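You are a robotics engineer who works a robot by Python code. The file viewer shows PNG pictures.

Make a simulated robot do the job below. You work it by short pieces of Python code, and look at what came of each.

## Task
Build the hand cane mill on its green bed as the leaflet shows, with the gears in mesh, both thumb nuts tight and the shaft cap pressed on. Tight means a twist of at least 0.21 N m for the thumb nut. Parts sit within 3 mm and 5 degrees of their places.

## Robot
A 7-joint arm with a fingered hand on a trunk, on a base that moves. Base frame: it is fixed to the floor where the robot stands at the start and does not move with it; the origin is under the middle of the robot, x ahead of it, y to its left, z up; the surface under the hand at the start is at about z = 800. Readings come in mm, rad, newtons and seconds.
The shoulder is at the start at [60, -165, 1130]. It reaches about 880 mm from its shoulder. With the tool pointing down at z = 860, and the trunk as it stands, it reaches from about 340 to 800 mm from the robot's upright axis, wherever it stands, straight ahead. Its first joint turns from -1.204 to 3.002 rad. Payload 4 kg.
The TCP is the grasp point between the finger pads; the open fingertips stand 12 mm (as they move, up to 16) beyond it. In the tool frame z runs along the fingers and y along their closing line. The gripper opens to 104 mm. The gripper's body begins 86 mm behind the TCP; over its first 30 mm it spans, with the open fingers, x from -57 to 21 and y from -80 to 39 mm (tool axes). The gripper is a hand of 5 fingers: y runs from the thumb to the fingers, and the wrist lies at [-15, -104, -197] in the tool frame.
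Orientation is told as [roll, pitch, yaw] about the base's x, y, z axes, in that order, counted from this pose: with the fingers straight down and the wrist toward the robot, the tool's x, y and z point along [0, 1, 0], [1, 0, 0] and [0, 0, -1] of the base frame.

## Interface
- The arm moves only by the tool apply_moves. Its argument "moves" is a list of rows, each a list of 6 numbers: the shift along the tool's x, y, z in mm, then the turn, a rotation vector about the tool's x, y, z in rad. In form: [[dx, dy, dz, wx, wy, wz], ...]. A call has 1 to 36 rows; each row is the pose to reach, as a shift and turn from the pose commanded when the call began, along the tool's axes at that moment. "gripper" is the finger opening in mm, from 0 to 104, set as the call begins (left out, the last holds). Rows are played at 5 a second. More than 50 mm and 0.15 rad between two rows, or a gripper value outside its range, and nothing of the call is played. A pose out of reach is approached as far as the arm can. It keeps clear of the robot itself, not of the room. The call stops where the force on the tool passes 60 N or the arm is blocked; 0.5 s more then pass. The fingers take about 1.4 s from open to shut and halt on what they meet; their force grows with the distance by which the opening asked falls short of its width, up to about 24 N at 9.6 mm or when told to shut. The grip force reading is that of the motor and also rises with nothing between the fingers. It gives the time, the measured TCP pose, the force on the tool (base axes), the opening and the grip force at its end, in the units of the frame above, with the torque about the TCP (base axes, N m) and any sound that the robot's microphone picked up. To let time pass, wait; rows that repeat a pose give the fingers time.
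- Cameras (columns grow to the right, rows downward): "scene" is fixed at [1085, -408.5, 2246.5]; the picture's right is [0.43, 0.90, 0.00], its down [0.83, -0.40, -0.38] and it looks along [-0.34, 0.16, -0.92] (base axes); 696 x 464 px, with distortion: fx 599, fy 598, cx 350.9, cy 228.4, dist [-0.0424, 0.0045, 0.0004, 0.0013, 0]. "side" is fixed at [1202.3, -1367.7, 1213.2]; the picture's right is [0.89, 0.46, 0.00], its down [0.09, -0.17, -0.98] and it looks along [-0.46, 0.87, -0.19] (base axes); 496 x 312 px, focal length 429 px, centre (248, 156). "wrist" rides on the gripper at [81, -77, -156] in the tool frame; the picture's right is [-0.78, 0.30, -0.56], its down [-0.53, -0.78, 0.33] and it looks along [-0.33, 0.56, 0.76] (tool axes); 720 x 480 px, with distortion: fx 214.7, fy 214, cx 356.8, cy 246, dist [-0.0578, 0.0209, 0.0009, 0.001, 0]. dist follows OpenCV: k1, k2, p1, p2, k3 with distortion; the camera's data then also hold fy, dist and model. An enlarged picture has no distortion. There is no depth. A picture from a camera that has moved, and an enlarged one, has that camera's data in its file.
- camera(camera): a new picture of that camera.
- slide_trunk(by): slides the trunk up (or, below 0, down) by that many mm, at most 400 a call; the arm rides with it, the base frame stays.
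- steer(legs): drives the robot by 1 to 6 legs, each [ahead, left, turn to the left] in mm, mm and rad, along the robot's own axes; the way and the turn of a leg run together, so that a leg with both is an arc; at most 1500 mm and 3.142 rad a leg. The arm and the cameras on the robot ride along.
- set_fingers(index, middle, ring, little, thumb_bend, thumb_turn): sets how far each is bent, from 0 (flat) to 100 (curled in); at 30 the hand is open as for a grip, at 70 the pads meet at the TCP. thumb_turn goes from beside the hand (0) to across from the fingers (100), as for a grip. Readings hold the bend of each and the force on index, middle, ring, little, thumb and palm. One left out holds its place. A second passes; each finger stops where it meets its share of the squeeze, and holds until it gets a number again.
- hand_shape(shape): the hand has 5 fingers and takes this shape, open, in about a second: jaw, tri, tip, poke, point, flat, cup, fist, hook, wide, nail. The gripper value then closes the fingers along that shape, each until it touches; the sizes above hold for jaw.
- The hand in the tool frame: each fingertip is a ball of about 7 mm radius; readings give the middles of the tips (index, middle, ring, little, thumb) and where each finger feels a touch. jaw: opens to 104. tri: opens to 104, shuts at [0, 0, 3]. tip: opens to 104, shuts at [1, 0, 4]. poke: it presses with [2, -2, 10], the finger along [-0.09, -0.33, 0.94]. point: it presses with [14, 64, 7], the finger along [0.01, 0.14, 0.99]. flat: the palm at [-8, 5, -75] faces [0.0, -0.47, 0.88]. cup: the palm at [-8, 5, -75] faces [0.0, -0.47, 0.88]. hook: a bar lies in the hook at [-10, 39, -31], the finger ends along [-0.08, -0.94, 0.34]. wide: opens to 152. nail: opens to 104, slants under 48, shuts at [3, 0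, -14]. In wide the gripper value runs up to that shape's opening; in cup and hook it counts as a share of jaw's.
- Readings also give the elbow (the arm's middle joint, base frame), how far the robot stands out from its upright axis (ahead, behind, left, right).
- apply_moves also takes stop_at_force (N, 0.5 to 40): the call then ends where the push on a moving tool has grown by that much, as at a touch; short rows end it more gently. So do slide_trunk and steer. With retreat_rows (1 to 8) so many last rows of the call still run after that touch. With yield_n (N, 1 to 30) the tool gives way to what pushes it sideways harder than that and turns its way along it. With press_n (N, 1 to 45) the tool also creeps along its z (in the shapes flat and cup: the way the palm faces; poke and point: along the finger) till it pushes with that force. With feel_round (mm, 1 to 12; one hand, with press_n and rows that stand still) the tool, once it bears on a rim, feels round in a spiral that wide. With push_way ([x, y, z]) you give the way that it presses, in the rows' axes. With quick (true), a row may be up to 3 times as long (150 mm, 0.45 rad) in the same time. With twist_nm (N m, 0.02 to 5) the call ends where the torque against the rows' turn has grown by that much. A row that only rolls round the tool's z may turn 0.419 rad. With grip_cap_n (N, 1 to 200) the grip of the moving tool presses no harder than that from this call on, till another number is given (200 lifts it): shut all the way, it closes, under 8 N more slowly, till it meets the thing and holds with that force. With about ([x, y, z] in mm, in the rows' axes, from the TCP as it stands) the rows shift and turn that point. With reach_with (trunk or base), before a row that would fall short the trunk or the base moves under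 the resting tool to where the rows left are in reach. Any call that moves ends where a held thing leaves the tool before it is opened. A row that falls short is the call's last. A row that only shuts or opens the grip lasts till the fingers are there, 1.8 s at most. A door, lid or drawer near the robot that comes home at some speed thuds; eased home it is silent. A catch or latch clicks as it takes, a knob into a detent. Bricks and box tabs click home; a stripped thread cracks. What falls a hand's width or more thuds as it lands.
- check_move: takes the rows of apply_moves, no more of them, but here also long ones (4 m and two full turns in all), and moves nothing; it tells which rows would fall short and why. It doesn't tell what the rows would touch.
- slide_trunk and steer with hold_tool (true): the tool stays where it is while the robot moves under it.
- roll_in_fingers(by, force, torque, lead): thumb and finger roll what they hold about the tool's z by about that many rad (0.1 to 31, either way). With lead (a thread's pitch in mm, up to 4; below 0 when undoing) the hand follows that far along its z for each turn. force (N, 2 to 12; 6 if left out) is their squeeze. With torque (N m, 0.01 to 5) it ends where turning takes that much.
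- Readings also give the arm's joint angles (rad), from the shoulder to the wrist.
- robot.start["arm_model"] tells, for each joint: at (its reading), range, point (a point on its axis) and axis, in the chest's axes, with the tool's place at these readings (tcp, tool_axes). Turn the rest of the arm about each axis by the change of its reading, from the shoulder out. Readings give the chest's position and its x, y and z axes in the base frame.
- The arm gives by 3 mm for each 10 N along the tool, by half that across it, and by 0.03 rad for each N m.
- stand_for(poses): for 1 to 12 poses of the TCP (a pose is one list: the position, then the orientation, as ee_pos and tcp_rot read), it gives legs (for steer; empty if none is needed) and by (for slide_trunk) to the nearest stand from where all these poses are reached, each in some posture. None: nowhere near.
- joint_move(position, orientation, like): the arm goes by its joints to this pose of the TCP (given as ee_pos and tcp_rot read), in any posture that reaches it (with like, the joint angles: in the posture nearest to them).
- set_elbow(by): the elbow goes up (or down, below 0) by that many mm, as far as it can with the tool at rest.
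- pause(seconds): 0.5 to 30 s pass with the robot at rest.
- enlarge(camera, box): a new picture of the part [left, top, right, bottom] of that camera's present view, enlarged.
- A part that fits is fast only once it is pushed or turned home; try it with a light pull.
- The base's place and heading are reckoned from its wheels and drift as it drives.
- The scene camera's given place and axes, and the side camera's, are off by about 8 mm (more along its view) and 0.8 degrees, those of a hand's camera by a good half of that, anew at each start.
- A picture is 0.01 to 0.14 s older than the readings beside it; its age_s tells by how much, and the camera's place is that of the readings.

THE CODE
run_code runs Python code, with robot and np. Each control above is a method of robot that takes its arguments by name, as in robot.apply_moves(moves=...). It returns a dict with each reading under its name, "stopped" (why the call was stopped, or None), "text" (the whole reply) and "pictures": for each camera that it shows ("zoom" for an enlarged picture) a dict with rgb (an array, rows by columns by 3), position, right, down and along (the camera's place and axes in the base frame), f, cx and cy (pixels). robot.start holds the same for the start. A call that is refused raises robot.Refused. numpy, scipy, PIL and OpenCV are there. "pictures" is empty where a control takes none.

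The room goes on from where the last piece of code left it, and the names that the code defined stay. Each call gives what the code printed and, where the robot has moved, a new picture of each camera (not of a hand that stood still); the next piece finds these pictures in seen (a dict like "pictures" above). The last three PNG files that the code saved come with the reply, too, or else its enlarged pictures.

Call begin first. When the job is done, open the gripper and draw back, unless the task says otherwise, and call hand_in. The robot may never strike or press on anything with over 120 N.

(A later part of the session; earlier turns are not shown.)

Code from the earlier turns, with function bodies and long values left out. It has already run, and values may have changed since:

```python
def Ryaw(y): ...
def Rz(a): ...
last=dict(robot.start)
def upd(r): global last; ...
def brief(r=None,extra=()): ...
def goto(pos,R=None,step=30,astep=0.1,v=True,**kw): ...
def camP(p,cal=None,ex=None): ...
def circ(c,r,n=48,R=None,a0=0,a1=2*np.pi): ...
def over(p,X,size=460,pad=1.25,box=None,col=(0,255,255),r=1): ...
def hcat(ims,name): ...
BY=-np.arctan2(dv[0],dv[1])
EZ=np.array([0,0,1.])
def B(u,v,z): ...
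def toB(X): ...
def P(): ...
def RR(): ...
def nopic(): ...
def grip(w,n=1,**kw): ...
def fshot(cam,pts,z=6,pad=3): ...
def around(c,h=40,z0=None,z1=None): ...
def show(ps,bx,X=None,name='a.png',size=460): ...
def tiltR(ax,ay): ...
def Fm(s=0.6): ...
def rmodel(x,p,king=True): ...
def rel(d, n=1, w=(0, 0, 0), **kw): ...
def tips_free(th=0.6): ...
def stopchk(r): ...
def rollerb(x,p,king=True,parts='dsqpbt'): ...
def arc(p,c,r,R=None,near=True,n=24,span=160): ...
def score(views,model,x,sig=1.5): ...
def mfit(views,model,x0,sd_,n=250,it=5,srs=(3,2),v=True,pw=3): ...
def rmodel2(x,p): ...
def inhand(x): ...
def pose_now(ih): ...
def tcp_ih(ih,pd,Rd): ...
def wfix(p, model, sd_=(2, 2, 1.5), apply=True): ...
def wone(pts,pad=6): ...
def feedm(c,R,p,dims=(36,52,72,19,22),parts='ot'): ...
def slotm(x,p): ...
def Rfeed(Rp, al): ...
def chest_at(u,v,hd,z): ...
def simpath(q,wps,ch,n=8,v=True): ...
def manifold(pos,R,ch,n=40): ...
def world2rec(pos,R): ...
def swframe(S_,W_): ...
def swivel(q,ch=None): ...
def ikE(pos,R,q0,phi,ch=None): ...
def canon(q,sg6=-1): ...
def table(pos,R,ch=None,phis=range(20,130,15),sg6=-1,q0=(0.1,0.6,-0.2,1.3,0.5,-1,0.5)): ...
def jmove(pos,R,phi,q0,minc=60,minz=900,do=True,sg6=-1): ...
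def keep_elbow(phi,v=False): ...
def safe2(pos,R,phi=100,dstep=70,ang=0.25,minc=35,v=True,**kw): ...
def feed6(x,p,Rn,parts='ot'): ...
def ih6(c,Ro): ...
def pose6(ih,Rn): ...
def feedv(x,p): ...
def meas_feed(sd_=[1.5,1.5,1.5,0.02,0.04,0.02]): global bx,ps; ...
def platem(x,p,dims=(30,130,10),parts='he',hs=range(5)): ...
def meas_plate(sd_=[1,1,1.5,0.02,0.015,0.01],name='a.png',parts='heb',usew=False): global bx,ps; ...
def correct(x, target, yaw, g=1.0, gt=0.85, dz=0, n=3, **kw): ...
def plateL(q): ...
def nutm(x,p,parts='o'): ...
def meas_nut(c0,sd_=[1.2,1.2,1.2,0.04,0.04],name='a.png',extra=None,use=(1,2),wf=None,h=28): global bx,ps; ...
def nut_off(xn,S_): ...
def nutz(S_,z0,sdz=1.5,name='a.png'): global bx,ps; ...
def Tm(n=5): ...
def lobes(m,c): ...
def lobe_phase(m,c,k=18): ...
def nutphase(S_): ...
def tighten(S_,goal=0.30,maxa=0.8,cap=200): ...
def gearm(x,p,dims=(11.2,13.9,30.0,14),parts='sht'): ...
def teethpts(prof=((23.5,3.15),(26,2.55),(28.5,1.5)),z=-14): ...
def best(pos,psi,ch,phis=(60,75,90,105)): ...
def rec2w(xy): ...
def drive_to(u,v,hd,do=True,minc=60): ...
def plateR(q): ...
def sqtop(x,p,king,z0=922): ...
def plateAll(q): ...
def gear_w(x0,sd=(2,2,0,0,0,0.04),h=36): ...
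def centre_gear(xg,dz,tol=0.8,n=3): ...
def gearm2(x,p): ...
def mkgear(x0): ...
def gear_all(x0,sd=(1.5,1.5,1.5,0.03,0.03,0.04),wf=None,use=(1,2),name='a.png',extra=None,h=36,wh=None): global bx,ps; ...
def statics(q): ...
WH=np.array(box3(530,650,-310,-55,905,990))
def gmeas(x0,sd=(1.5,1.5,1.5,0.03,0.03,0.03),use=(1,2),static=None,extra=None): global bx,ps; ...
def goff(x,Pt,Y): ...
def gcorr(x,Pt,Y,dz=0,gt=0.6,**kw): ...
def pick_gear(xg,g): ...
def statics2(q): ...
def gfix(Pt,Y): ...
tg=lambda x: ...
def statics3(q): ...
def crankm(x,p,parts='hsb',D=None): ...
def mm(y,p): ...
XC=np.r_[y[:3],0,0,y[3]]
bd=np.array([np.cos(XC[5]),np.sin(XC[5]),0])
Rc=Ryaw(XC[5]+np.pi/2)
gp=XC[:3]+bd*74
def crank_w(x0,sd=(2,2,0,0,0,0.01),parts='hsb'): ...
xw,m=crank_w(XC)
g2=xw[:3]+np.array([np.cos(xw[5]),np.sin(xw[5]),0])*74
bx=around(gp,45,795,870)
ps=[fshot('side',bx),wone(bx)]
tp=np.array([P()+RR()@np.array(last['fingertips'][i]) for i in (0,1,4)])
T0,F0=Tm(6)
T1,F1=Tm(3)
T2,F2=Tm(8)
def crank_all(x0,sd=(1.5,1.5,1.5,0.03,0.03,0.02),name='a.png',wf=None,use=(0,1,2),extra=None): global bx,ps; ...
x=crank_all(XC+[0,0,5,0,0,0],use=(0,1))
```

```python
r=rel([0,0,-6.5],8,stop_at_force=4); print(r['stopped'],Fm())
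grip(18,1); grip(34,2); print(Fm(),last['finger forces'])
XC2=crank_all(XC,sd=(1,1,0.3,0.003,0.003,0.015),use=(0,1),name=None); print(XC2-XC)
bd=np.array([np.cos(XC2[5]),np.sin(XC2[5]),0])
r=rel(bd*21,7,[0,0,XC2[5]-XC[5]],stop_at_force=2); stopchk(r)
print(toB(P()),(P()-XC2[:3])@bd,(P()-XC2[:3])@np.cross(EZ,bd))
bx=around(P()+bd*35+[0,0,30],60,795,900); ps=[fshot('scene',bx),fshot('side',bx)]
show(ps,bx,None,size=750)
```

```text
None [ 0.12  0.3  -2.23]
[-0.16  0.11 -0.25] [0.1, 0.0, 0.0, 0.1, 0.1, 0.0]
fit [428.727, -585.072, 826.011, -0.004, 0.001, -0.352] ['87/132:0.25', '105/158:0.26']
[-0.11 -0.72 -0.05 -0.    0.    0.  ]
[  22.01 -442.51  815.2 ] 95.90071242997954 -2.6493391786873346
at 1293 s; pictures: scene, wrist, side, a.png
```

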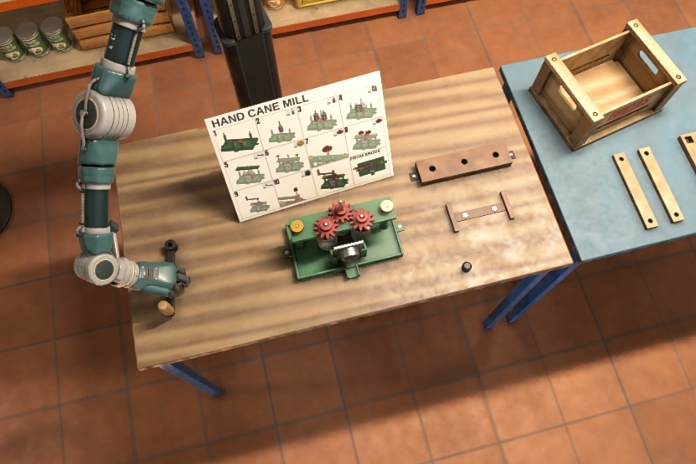

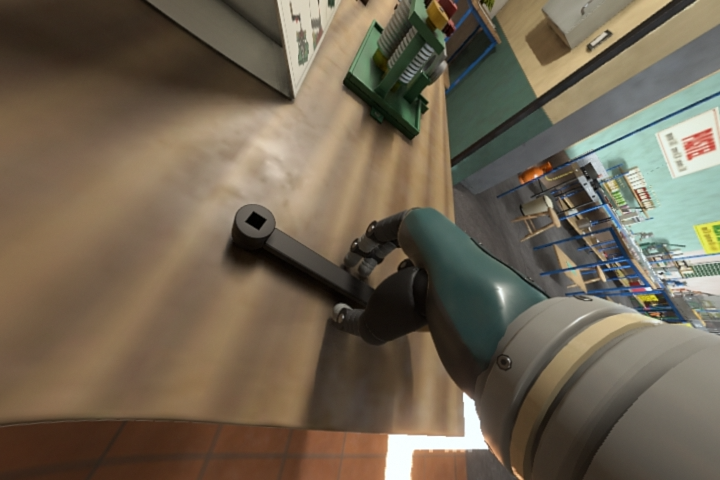

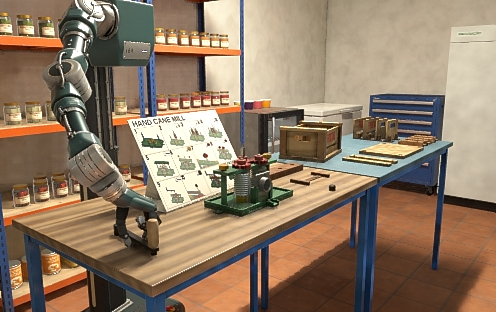

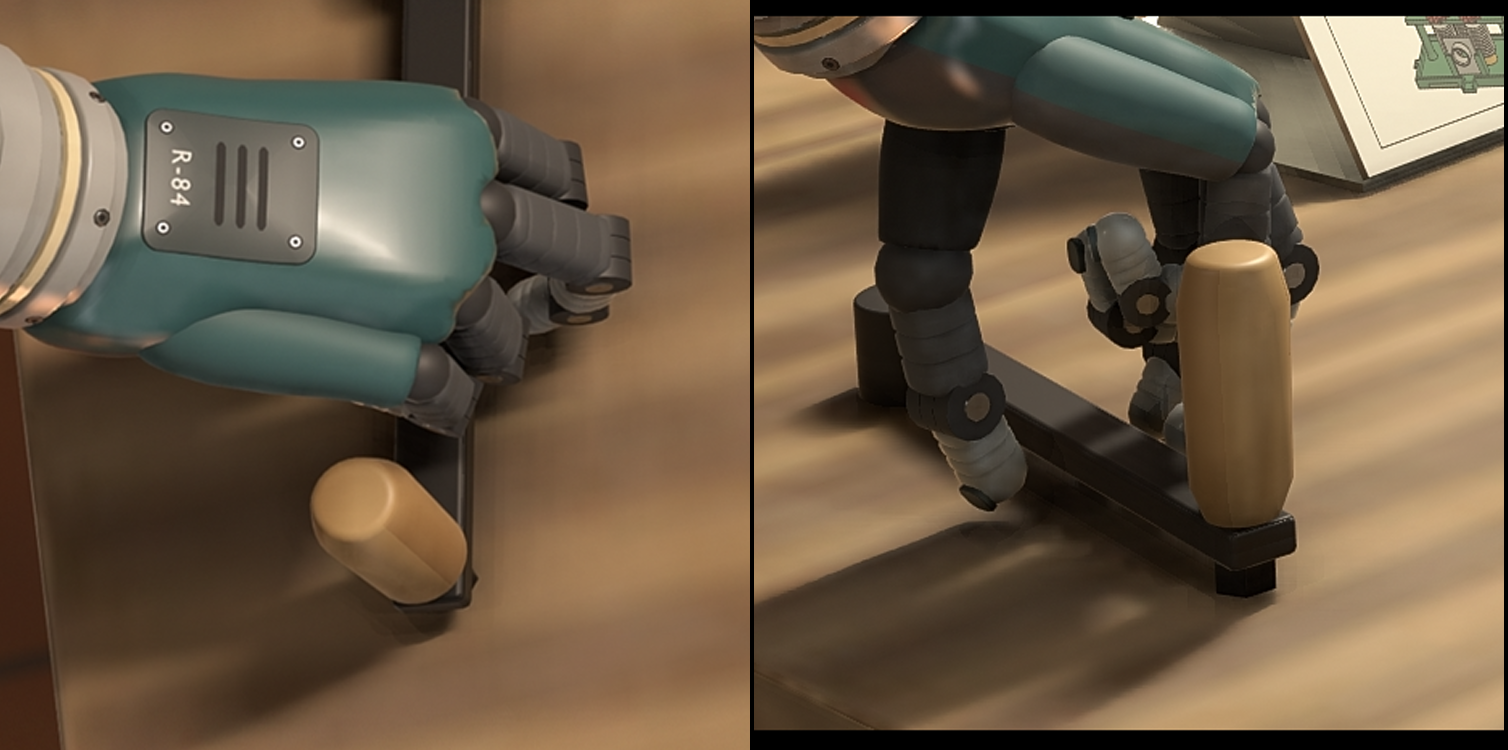

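```python
T0,F0=Tm(6)
grip(22,1); grip(0,4,grip_cap_n=22); brief(extra=('finger forces','fingertips','touch'))
stopchk(rel([0,0,8],8)); T2,F2=Tm(8); print('lifted T(tool)',(RR().T@(T2-T0)).round(3),'F',F2-F0); brief(extra=('finger forces','fingertips','touch'))
x=crank_all(XC2+[0,0,8,0,0,0],sd=(1.5,1.5,3,0.03,0.04,0.02),use=(0,1)); print(x-XC2, 'tilt in crank axes',np.degrees(Rz(x[5]).T@np.r_[x[3:5],0]))
print('foot lift',(x[:3]+tiltR(x[3],x[4])@Rz(x[5])@np.array([170,0,-26]))[2]-800.06)
```

```text
t 1299.2 pos [515.7, -621.4, 816.2] rot [0.003, 0.0, 1.217] F [-0.7, 0.2, 0.5] T [0.04, -0.01, -0.02] w 12.3 gf 21.7 stop None finger forces [10.8, 9.8, 0.1, 0.1, 20.5, 0.0] fingertips [[8.8, 14.2, 3.9], [-9.3, 13.0, 4.4], [-24.7, -6.1, -63.9], [-37.5, -5.8, -68.9], [0.0, -14.3, 2.3]] touch [[8.7, 9.1, 3.6], [-8.8, 9.3, 4.0], None, None, [-0.5, -9.4, 1.7]]
lifted T(tool) [-0.01  0.06 -0.01] F [-0.01  0.3  -3.75]
t 1305.2 pos [516.9, -619.9, 823.9] rot [0.0, 0.001, 1.217] F [-0.2, -0.1, -3.7] T [0.05, 0.07, 0.0] w 11.4 gf 22.1 stop None finger forces [10.7, 9.5, 0.0, 0.0, 20.2, 0.0] fingertips [[9.0, 12.9, 4.4], [-7.1, 12.5, 3.9], [-25.3, -4.4, -66.8], [-36.2, -5.2, -70.5], [0.2, -13.7, 2.0]] touch [[8.5, 7.7, 3.4], [-7.2, 9.3, 4.0], None, None, [1.3, -9.5, 3.4]]
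fit [429.007, -586.771, 843.764, 0.006, 0.105, -0.329] ['89/132:0.22', '95/158:0.37']
[ 0.28 -1.7  17.75  0.01  0.1   0.02] tilt in crank axes [-1.64  5.79  0.  ]
foot lift 0.6958872237729565
at 1305 s; pictures: scene, wrist, side, a.png
```

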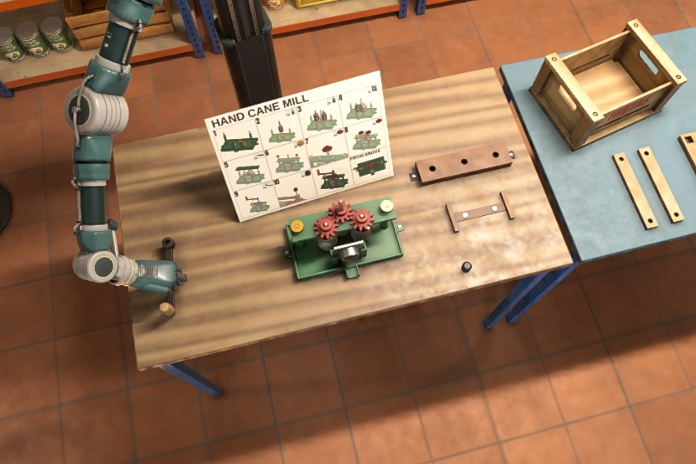

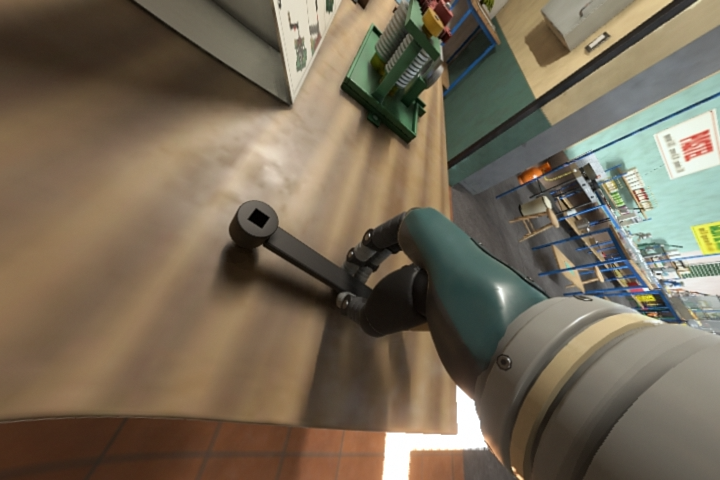

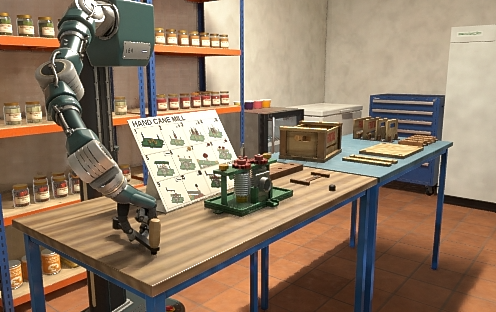

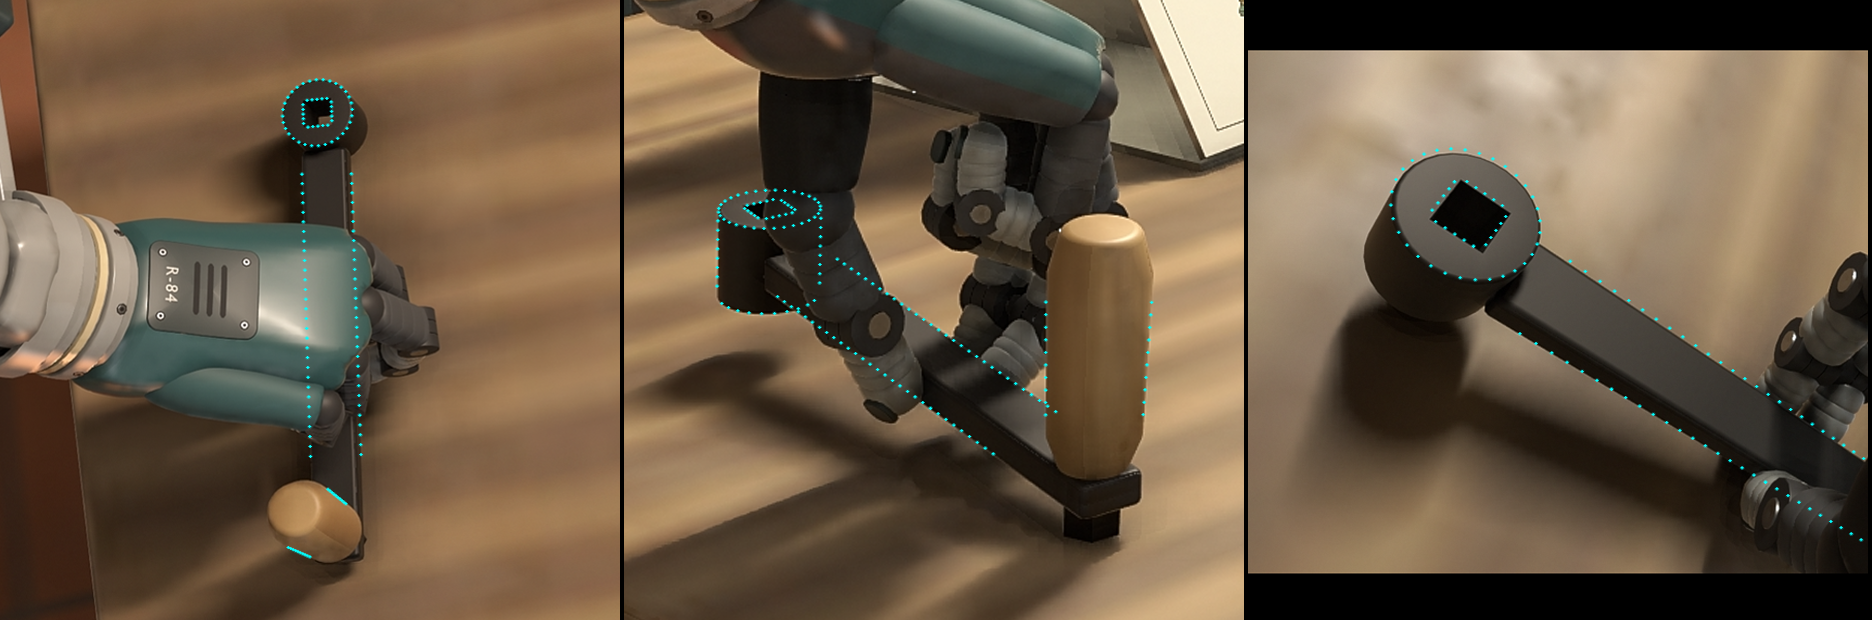

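```python
for i in range(2):
    stopchk(rel([0,0,3.5],4)); T2,F2=Tm(10); print('T(tool)',(RR().T@(T2-T0)).round(3),'F',F2-F0,last['finger forces'],last['touch'])
    x=crank_all(x+[0,0,5,0,0.015,0],sd=(1.5,1.5,3,0.03,0.03,0.02),use=(0,1)); print('tilt in crank axes',np.degrees(Rz(x[5]).T@np.r_[x[3:5],0]))
    fl=(x[:3]+tiltR(x[3],x[4])@Rz(x[5])@np.array([170,0,-26]))[2]-800.06; print('foot lift',fl)
    if fl>2.5: break
```

```text
T(tool) [-0.01  0.06 -0.01] F [ 0.41 -0.11 -3.45] [10.1, 9.8, 0.1, 0.0, 19.7, 0.1] [[7.8, 8.2, 3.9], [-9.1, 8.0, 4.5], None, None, [-0.7, -9.5, 3.2]]
fit [429.436, -586.712, 845.861, 0.014, 0.088, -0.336] ['88/132:0.22', '90/158:0.37']
tilt in crank axes [-0.93  5.01  0.  ]
foot lift 5.053330695747604
at 1312 s; pictures: scene, wrist, side, a.png
```

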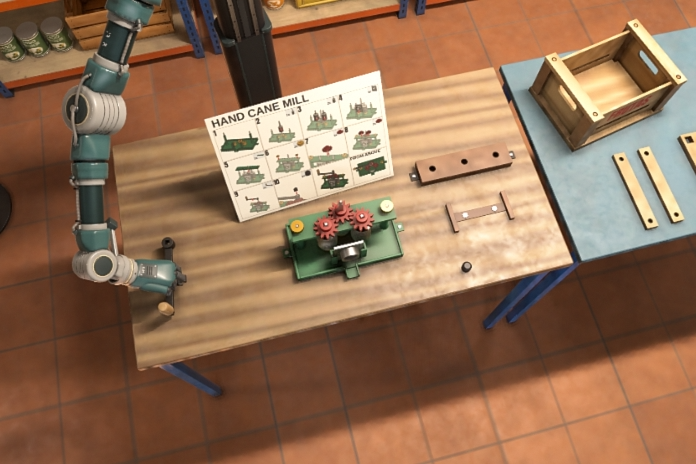

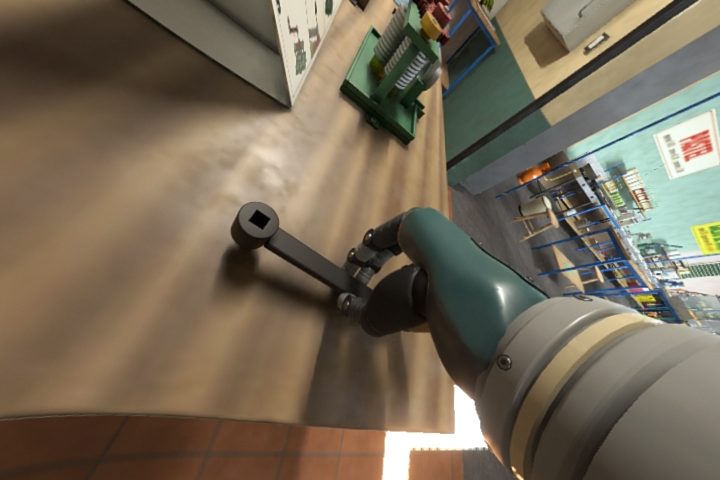

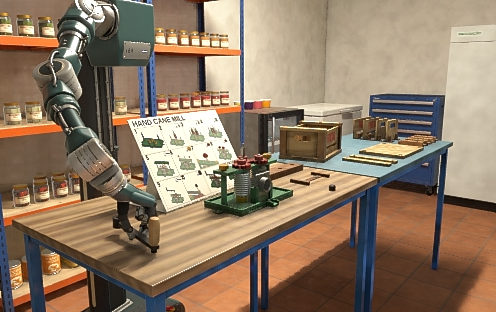

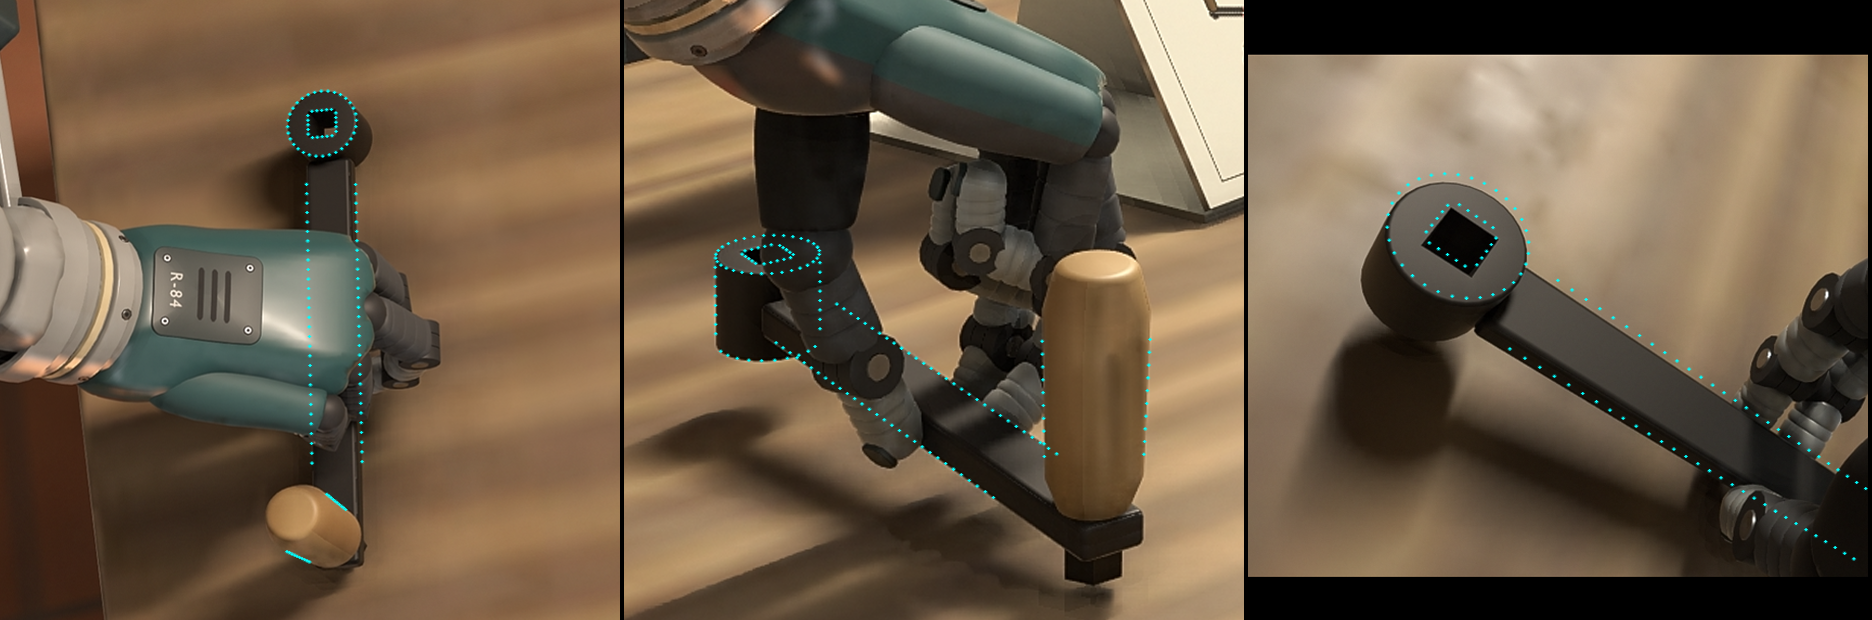

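```python
stopchk(rel([0,0,10],5))
stopchk(rel([0,0,4],8,[-x[3],-x[4],0]))
x0=x.copy(); x0[3:5]=0; x0[2]=x[2]+14-96*0.0875
x=crank_all(x0,sd=(2,2,3,0.03,0.03,0.02),use=(0,1),name=None); print('tilt',np.degrees(Rz(x[5]).T@np.r_[x[3:5],0]))
upd(robot.pause(seconds=8))
x=crank_all(x,sd=(1,1,1.5,0.02,0.02,0.01),use=(0,1)); print('tilt',np.degrees(Rz(x[5]).T@np.r_[x[3:5],0]),last['finger forces'],last['touch'])
ih=inhand(x); print(ih[0])
```

```text
fit [428.815, -584.958, 851.609, -0.008, 0.0, -0.342] ['92/132:0.23', '90/158:0.45']
tilt [-0.45 -0.16  0.  ]
fit [429.031, -586.803, 852.981, -0.016, 0.02, -0.325] ['95/132:0.27', '98/158:0.35']
tilt [-1.25  0.77  0.  ] [10.4, 10.3, 0.0, 0.0, 20.7, 0.0] [[8.1, 7.9, 4.3], [-9.9, 9.2, 3.8], None, None, [-1.4, -9.3, 2.3]]
[ 93.08  -0.7  -20.47]
at 1324 s; pictures: scene, wrist, side, a.png
```

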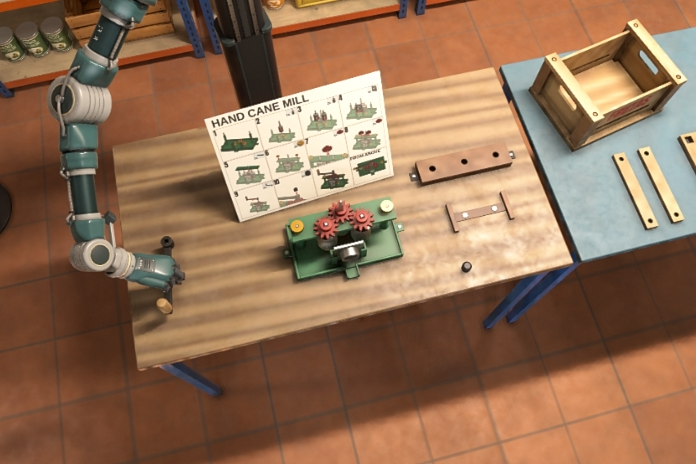

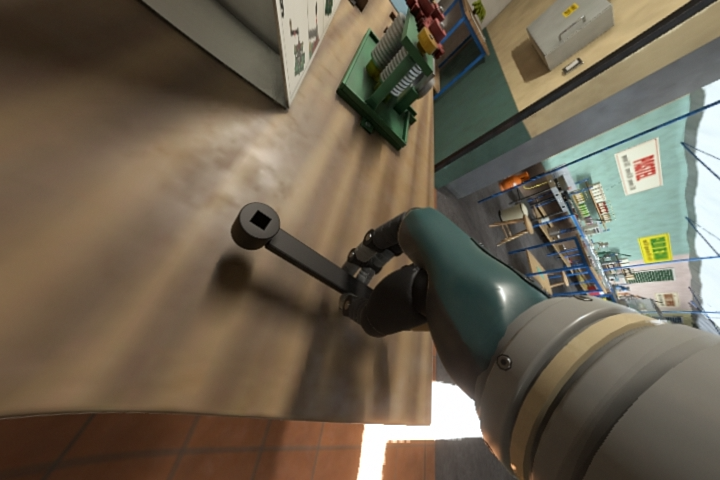

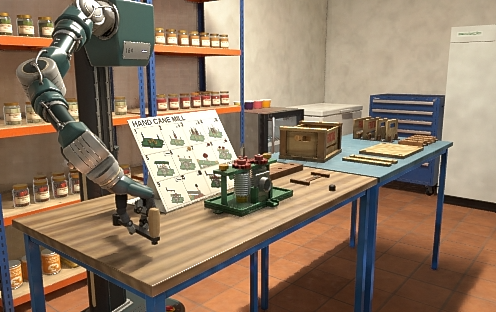

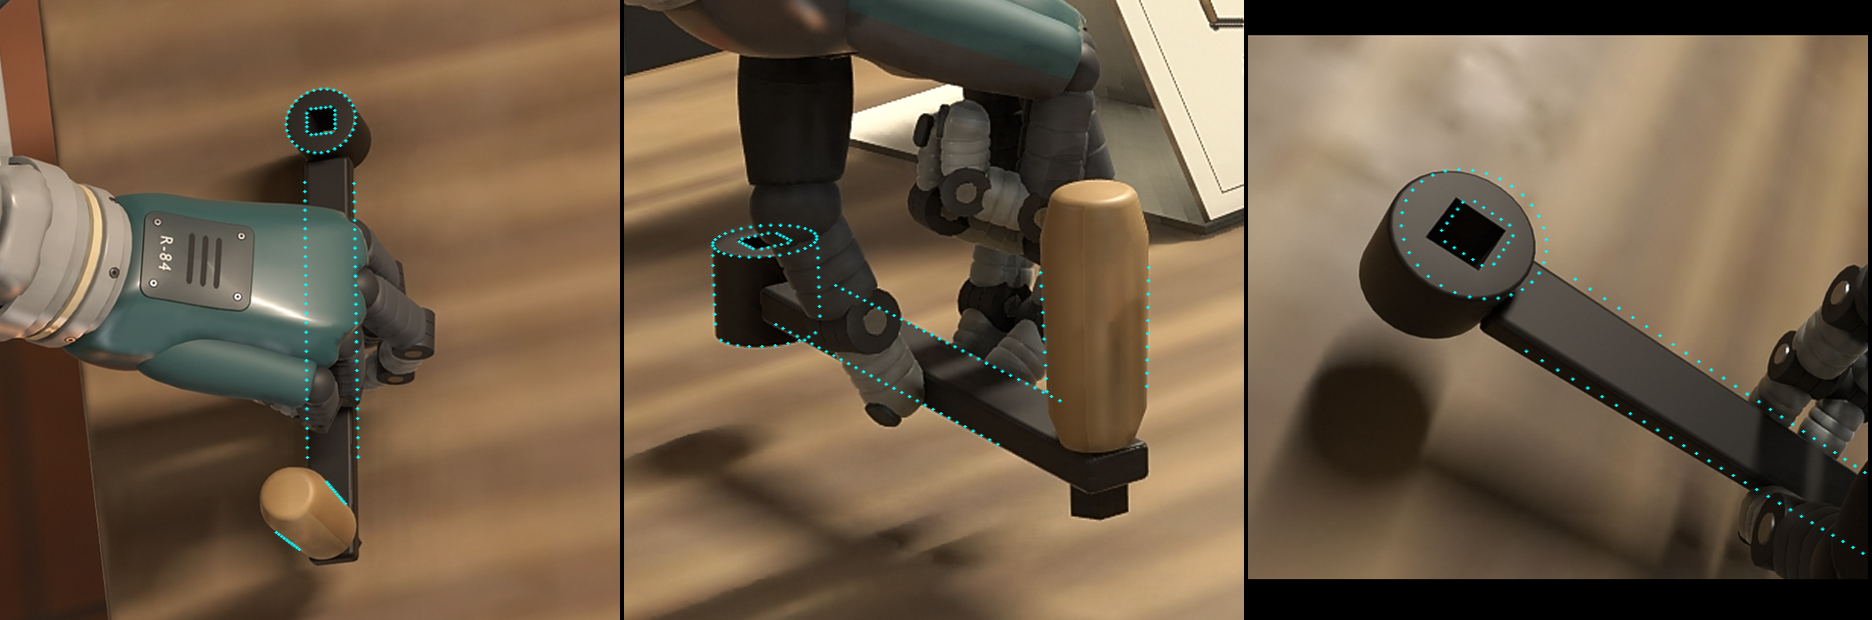

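```python
for i in range(5):
    upd(robot.pause(seconds=3))
    x=crank_all(x,sd=(1,1,1.5,0.02,0.02,0.01),use=(0,1),name=None); print('   ',x[:3].round(1),'tilt',np.degrees(Rz(x[5]).T@np.r_[x[3:5],0]).round(1),'yaw',np.degrees(x[5]-BY).round(1),last['finger forces'],last['width'])
nopic()
```

```text
fit [428.637, -586.953, 853.232, -0.013, 0.021, -0.323] ['93/132:0.30', '93/158:0.37']
    [ 428.6 -587.   853.2] tilt [-1.1  0.9  0. ] yaw -6.9 [10.6, 10.2, 0.0, 0.0, 20.7, 0.0] 12.1
fit [428.259, -586.502, 853.01, -0.009, 0.019, -0.33] ['90/132:0.31', '91/158:0.39']
    [ 428.3 -586.5  853. ] tilt [-0.8  0.8  0. ] yaw -7.3 [10.7, 9.1, 0.0, 0.0, 19.9, 0.1] 11.4
fit [428.295, -586.445, 853.0, -0.011, 0.019, -0.331] ['90/132:0.27', '93/158:0.37']
    [ 428.3 -586.4  853. ] tilt [-0.9  0.8  0. ] yaw -7.3 [10.8, 9.1, 0.0, 0.1, 20.0, 0.0] 11.4
fit [427.009, -588.83, 855.26, -0.002, 0.042, -0.303] ['90/132:0.26', '94/158:0.35']
    [ 427.  -588.8  855.3] tilt [-0.8  2.3  0. ] yaw -5.8 [10.8, 9.7, 0.0, 0.0, 20.6, 0.1] 11.0
fit [427.553, -591.509, 854.086, -0.01, 0.0, -0.331] ['35/132:0.32', '18/158:0.57']
    [ 427.6 -591.5  854.1] tilt [-0.6 -0.2  0. ] yaw -7.4 [11.8, 7.9, 0.0, 0.0, 19.7, 0.0] 11.3
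at 1339 s; pictures: scene, wrist, side, z.png
```

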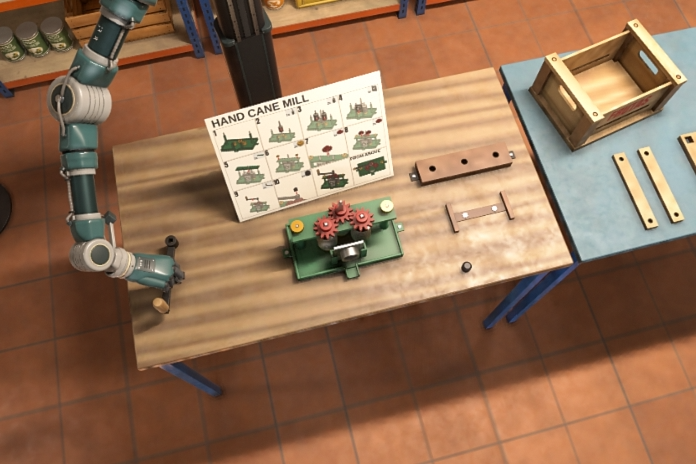

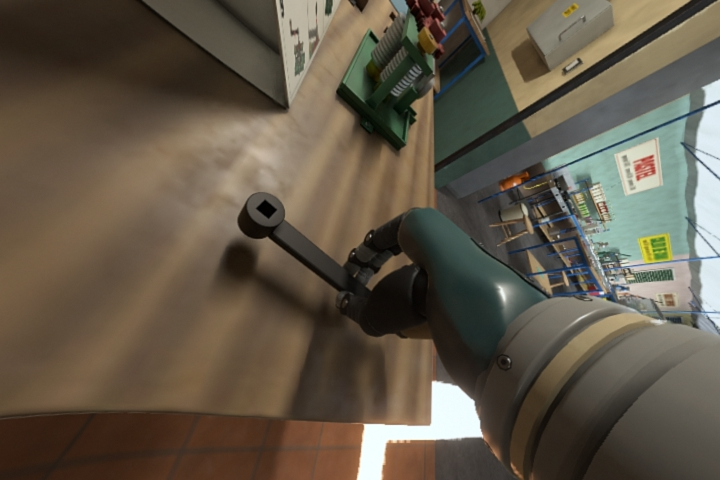

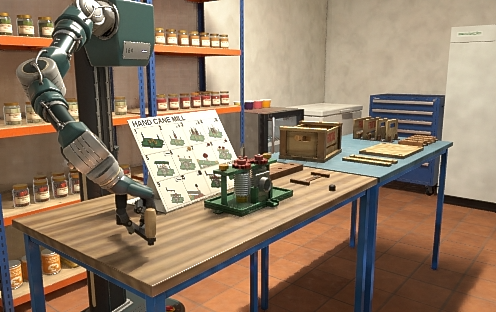

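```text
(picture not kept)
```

```python
print(last['fingertips'],last['touch'],last['finger forces'])
piv=P()+RR()@np.array([0,0,3.5])
def crank_piv(y0,sd=(1.5,1.5,1.5,0.05,0.08,0.1),name='a.png',arm=95,n=500):
    # fit with the pivot at the grip point
    global ps,bx
    def tox(y):
        R=tiltR(y[3],y[4])@Rz(y[5]); return np.r_[y[:3]+R@np.array([-arm,0,12.5]),y[3:]]
    x0=tox(y0); R=Rz(x0[5]); bx=np.array([x0[:3]+R@np.array([u,v,z]) for u in(-25,195) for v in(-35,35) for z in(-45,65)])
    ps=[fshot('scene',bx),fshot('side',bx),wone(around(P(),40),3)]
    y=mfit(ps[:2],lambda y,p:crankm(tox(y),p,'hsbk'),y0,sd,n=n,it=7); x=tox(y)
    if name: hcat([over(p,crankm(x,p,'hsbk')[0],620,1.0,box=(around(P(),40) if p['cam']=='wrist' else bx)) for p in ps],name)
    print('   ',x[:3].round(1),'tilt',np.degrees(Rz(x[5]).T@np.r_[x[3:5],0]).round(1),'yaw',np.degrees(x[5]-BY).round(1))
    return x
x=crank_piv(np.r_[piv+[0.7,2,0],0,0.02,BY+np.radians(-13)])
```

```text
[[6.5, 12.7, 4.2], [-8.4, 12.5, 3.8], [-25.3, -4.4, -66.8], [-36.2, -5.2, -70.5], [2.4, -13.8, 1.1]] [[8.2, 9.4, 4.1], [-8.0, 8.4, 4.9], None, None, [1.2, -9.3, 3.1]] [11.8, 7.9, 0.0, 0.0, 19.7, 0.0]
fit [517.201, -616.832, 838.878, -0.017, 0.016, -0.435] ['91/132:0.24', '79/158:0.33']
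    [ 431.3 -576.6  852. ] tilt [-1.3  0.4  0. ] yaw -13.3
at 1339 s; pictures: a.png
```

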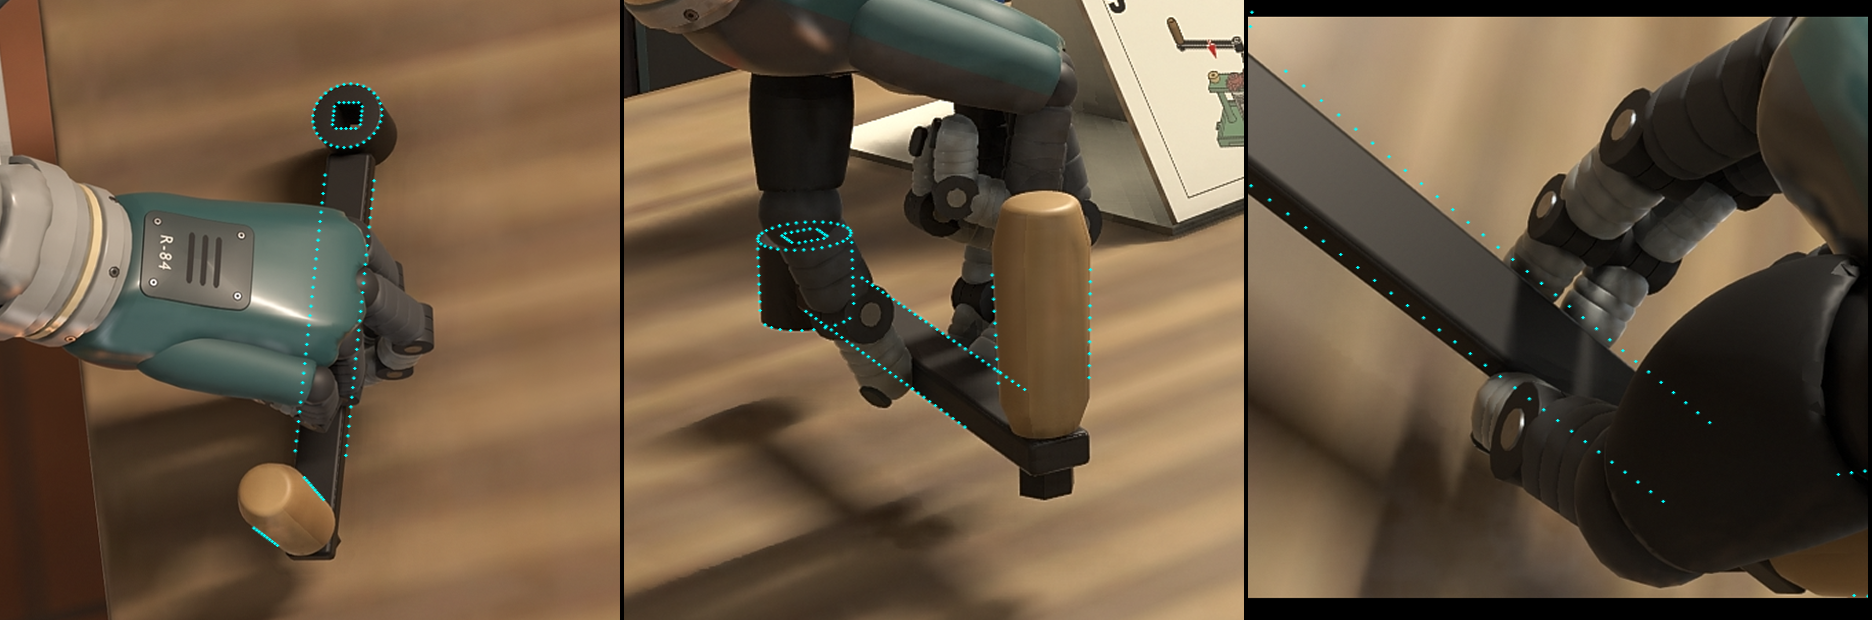

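```python
z0=P()[2]
stopchk(rel([0,0,-21],7,stop_at_force=5))
r=rel([0,0,-8],10,stop_at_force=3.5); print(r['stopped'],z0-P()[2],Fm())
x=crank_piv(np.r_[P()+[0.7,2,-2],0,0,x[5]],name=None)
if x[2]<827.2:
    grip(18,1); grip(36,2); print(Fm(),last['finger forces'])
    stopchk(rel([0,0,8],2,stop_at_force=3))
import linecache,re
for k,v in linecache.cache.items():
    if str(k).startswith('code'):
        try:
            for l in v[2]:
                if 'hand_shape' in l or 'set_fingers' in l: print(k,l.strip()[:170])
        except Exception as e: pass
nopic()
```

```text
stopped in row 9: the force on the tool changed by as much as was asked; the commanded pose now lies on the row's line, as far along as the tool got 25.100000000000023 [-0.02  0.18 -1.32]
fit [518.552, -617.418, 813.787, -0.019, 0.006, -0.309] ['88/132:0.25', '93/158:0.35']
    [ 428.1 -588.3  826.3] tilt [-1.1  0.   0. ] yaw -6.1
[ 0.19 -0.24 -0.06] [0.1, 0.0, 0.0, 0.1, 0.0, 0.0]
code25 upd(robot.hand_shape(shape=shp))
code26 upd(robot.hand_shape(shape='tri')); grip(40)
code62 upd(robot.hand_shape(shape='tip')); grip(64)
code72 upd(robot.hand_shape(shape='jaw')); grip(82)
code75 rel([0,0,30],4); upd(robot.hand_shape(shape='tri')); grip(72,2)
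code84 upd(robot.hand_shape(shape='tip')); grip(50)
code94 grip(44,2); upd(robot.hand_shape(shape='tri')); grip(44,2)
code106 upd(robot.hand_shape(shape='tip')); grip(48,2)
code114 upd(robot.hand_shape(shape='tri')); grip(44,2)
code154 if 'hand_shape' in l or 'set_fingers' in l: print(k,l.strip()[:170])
at 1347 s; pictures: scene, wrist, side, z.png
```

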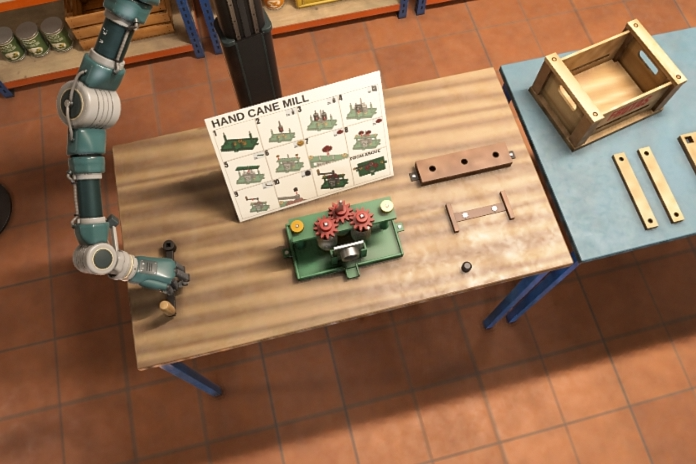

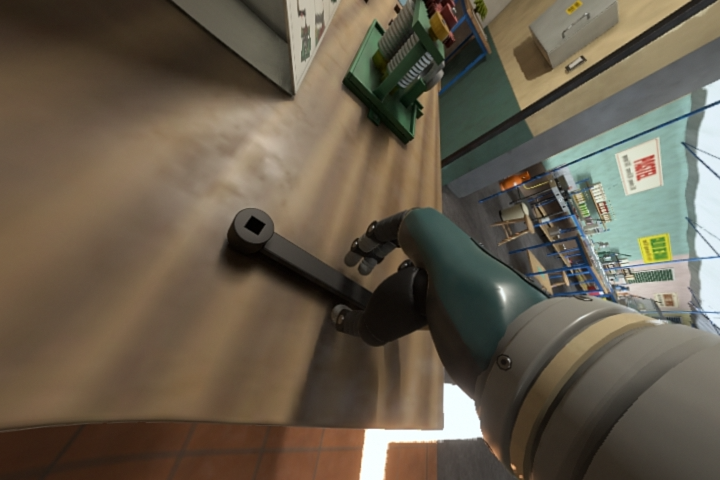

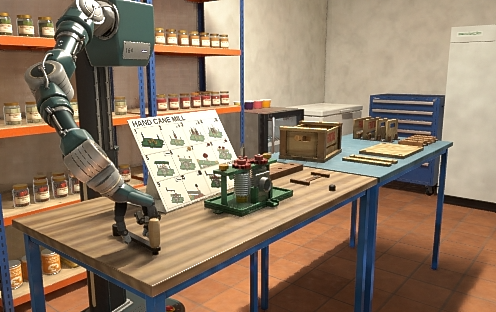

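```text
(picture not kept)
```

```python
XC2=crank_all(np.r_[x[:2],826,0,0,x[5]],sd=(1,1,0.3,0.003,0.003,0.015),use=(0,1),name=None)
bd=np.array([np.cos(XC2[5]),np.sin(XC2[5]),0]); bn=np.cross(EZ,bd); Rc=Ryaw(XC2[5]+np.pi/2)
tg=XC2[:3]+bd*99-bn*2.0; tg[2]=823
stopchk(goto(tg,Rc,step=3,astep=0.02,stop_at_force=2.5))
tg[2]=814.2
stopchk(rel(tg-P(),6,stop_at_force=2.5)); print(P()-tg)
T0,F0=Tm(4)
grip(22,1); grip(0,4,grip_cap_n=200); brief(extra=('finger forces','fingertips','touch'))
stopchk(rel([0,0,14],10)); T2,F2=Tm(6); print('lifted T(tool)',(RR().T@(T2-T0)).round(3),'F',F2-F0)
x=np.r_[XC2[:3],*(bn[:2]*0.07),XC2[5]]
for i in range(8):
    x=crank_piv(np.r_[P()+[0.7,2,-2],x[3:]],sd=(1.5,1.5,1.5,0.025,0.03,0.04),arm=99,n=300,name='a.png' if i==7 else None); print('      ',last['finger forces'],last['width'],[t for t in np.array(last['fingertips'])[[0,1,4]].tolist()])
    if i<7: upd(robot.pause(seconds=3))
```

```text
fit [427.98, -588.799, 826.115, -0.002, 0.001, -0.309] ['92/132:0.26', '92/158:0.28']
t 1349.4 pos [521.5, -621.2, 825.2] rot [-0.002, -0.003, 1.256] F [0.9, -0.1, -0.5] T [0.0, 0.01, 0.02] w 35.6 gf 0.0 stop None
[-0.33  0.16  0.1 ]
t 1356.4 pos [519.8, -621.5, 814.1] rot [0.0, -0.005, 1.256] F [0.3, 0.8, -0.6] T [-0.01, -0.04, -0.06] w 12.5 gf 23.8 stop None finger forces [11.6, 10.2, 0.0, 0.0, 21.9, 0.1] fingertips [[8.4, 13.6, 4.7], [-9.8, 13.6, 2.8], [-24.8, -7.7, -63.0], [-37.0, -6.8, -68.7], [-0.2, -13.0, 3.4]] touch [[10.2, 10.2, 3.7], [-10.2, 9.0, 2.8], None, None, [1.1, -9.1, 2.5]]
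lifted T(tool) [-0.01  0.04  0.01] F [ 0.14  0.04 -3.53]
fit [520.377, -617.568, 827.209, 0.038, 0.09, -0.314] ['93/132:0.26', '99/158:0.36']
    [ 427.8 -587.7  849.3] tilt [0.5 5.6 0. ] yaw -6.4
       [13.0, 9.5, 0.1, 0.1, 22.4, 0.1] 11.6 [[10.5, 12.8, 3.1], [-7.5, 12.9, 3.9], [2.2, -14.6, 3.1]]
fit [521.228, -617.65, 827.245, 0.033, 0.093, -0.313] ['92/132:0.24', '102/158:0.33']
    [ 428.7 -587.7  849.5] tilt [0.2 5.7 0. ] yaw -6.3
       [11.7, 10.5, 0.0, 0.1, 22.1, 0.1] 11.6 [[7.7, 12.9, 3.2], [-7.5, 12.9, 3.9], [0.6, -13.9, 3.2]]
fit [522.073, -617.657, 827.322, 0.035, 0.077, -0.358] ['91/132:0.29', '90/158:0.33']
    [ 430.6 -583.6  848.1] tilt [0.3 4.8 0. ] yaw -8.9
       [11.7, 10.5, 0.0, 0.0, 22.2, 0.1] 12.8 [[9.5, 14.1, 2.8], [-10.4, 13.0, 4.4], [1.0, -12.5, 3.1]]
fit [522.732, -618.022, 827.187, 0.015, 0.07, -0.307] ['90/132:0.27', '100/158:0.34']
    [ 429.5 -588.3  846.7] tilt [-0.4  4.1  0. ] yaw -6.0
       [10.8, 12.3, 0.0, 0.0, 23.2, 0.0] 11.9 [[8.5, 12.5, 4.0], [-10.4, 13.0, 4.4], [-0.4, -14.4, 2.7]]
fit [522.933, -618.519, 827.164, 0.039, 0.087, -0.274] ['87/132:0.29', '111/158:0.30']
    [ 429.1 -592.4  849. ] tilt [0.8 5.4 0. ] yaw -4.1
       [11.6, 11.8, 0.1, 0.0, 23.3, 0.1] 12.0 [[8.7, 11.6, 3.2], [-10.4, 13.0, 4.4], [-1.9, -14.6, 3.2]]
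fit [522.535, -618.341, 827.058, 0.032, 0.067, -0.316] ['88/132:0.27', '94/158:0.34']
    [ 429.5 -588.1  846.8] tilt [0.5 4.2 0. ] yaw -6.5
       [11.6, 10.4, 0.0, 0.1, 22.0, 0.0] 11.4 [[7.6, 12.9, 4.1], [-9.3, 13.1, 3.6], [-0.8, -14.2, 2.9]]
fit [522.787, -618.564, 827.046, 0.033, 0.072, -0.296] ['87/132:0.30', '96/158:0.35']
    [ 429.3 -590.2  847.3] tilt [0.6 4.5 0. ] yaw -5.4
       [11.2, 10.6, 0.1, 0.0, 21.8, 0.0] 11.3 [[7.8, 12.7, 3.4], [-9.3, 13.1, 3.6], [-0.8, -14.2, 2.9]]
fit [522.778, -618.588, 827.081, 0.032, 0.072, -0.297] ['86/132:0.30', '95/158:0.38']
    [ 429.3 -590.2  847.3] tilt [0.5 4.5 0. ] yaw -5.4
       [11.1, 10.6, 0.1, 0.0, 21.7, 0.0] 11.3 [[7.8, 12.7, 3.4], [-9.3, 13.1, 3.6], [-0.8, -14.2, 2.9]]
at 1384 s; pictures: scene, wrist, side, a.png
```

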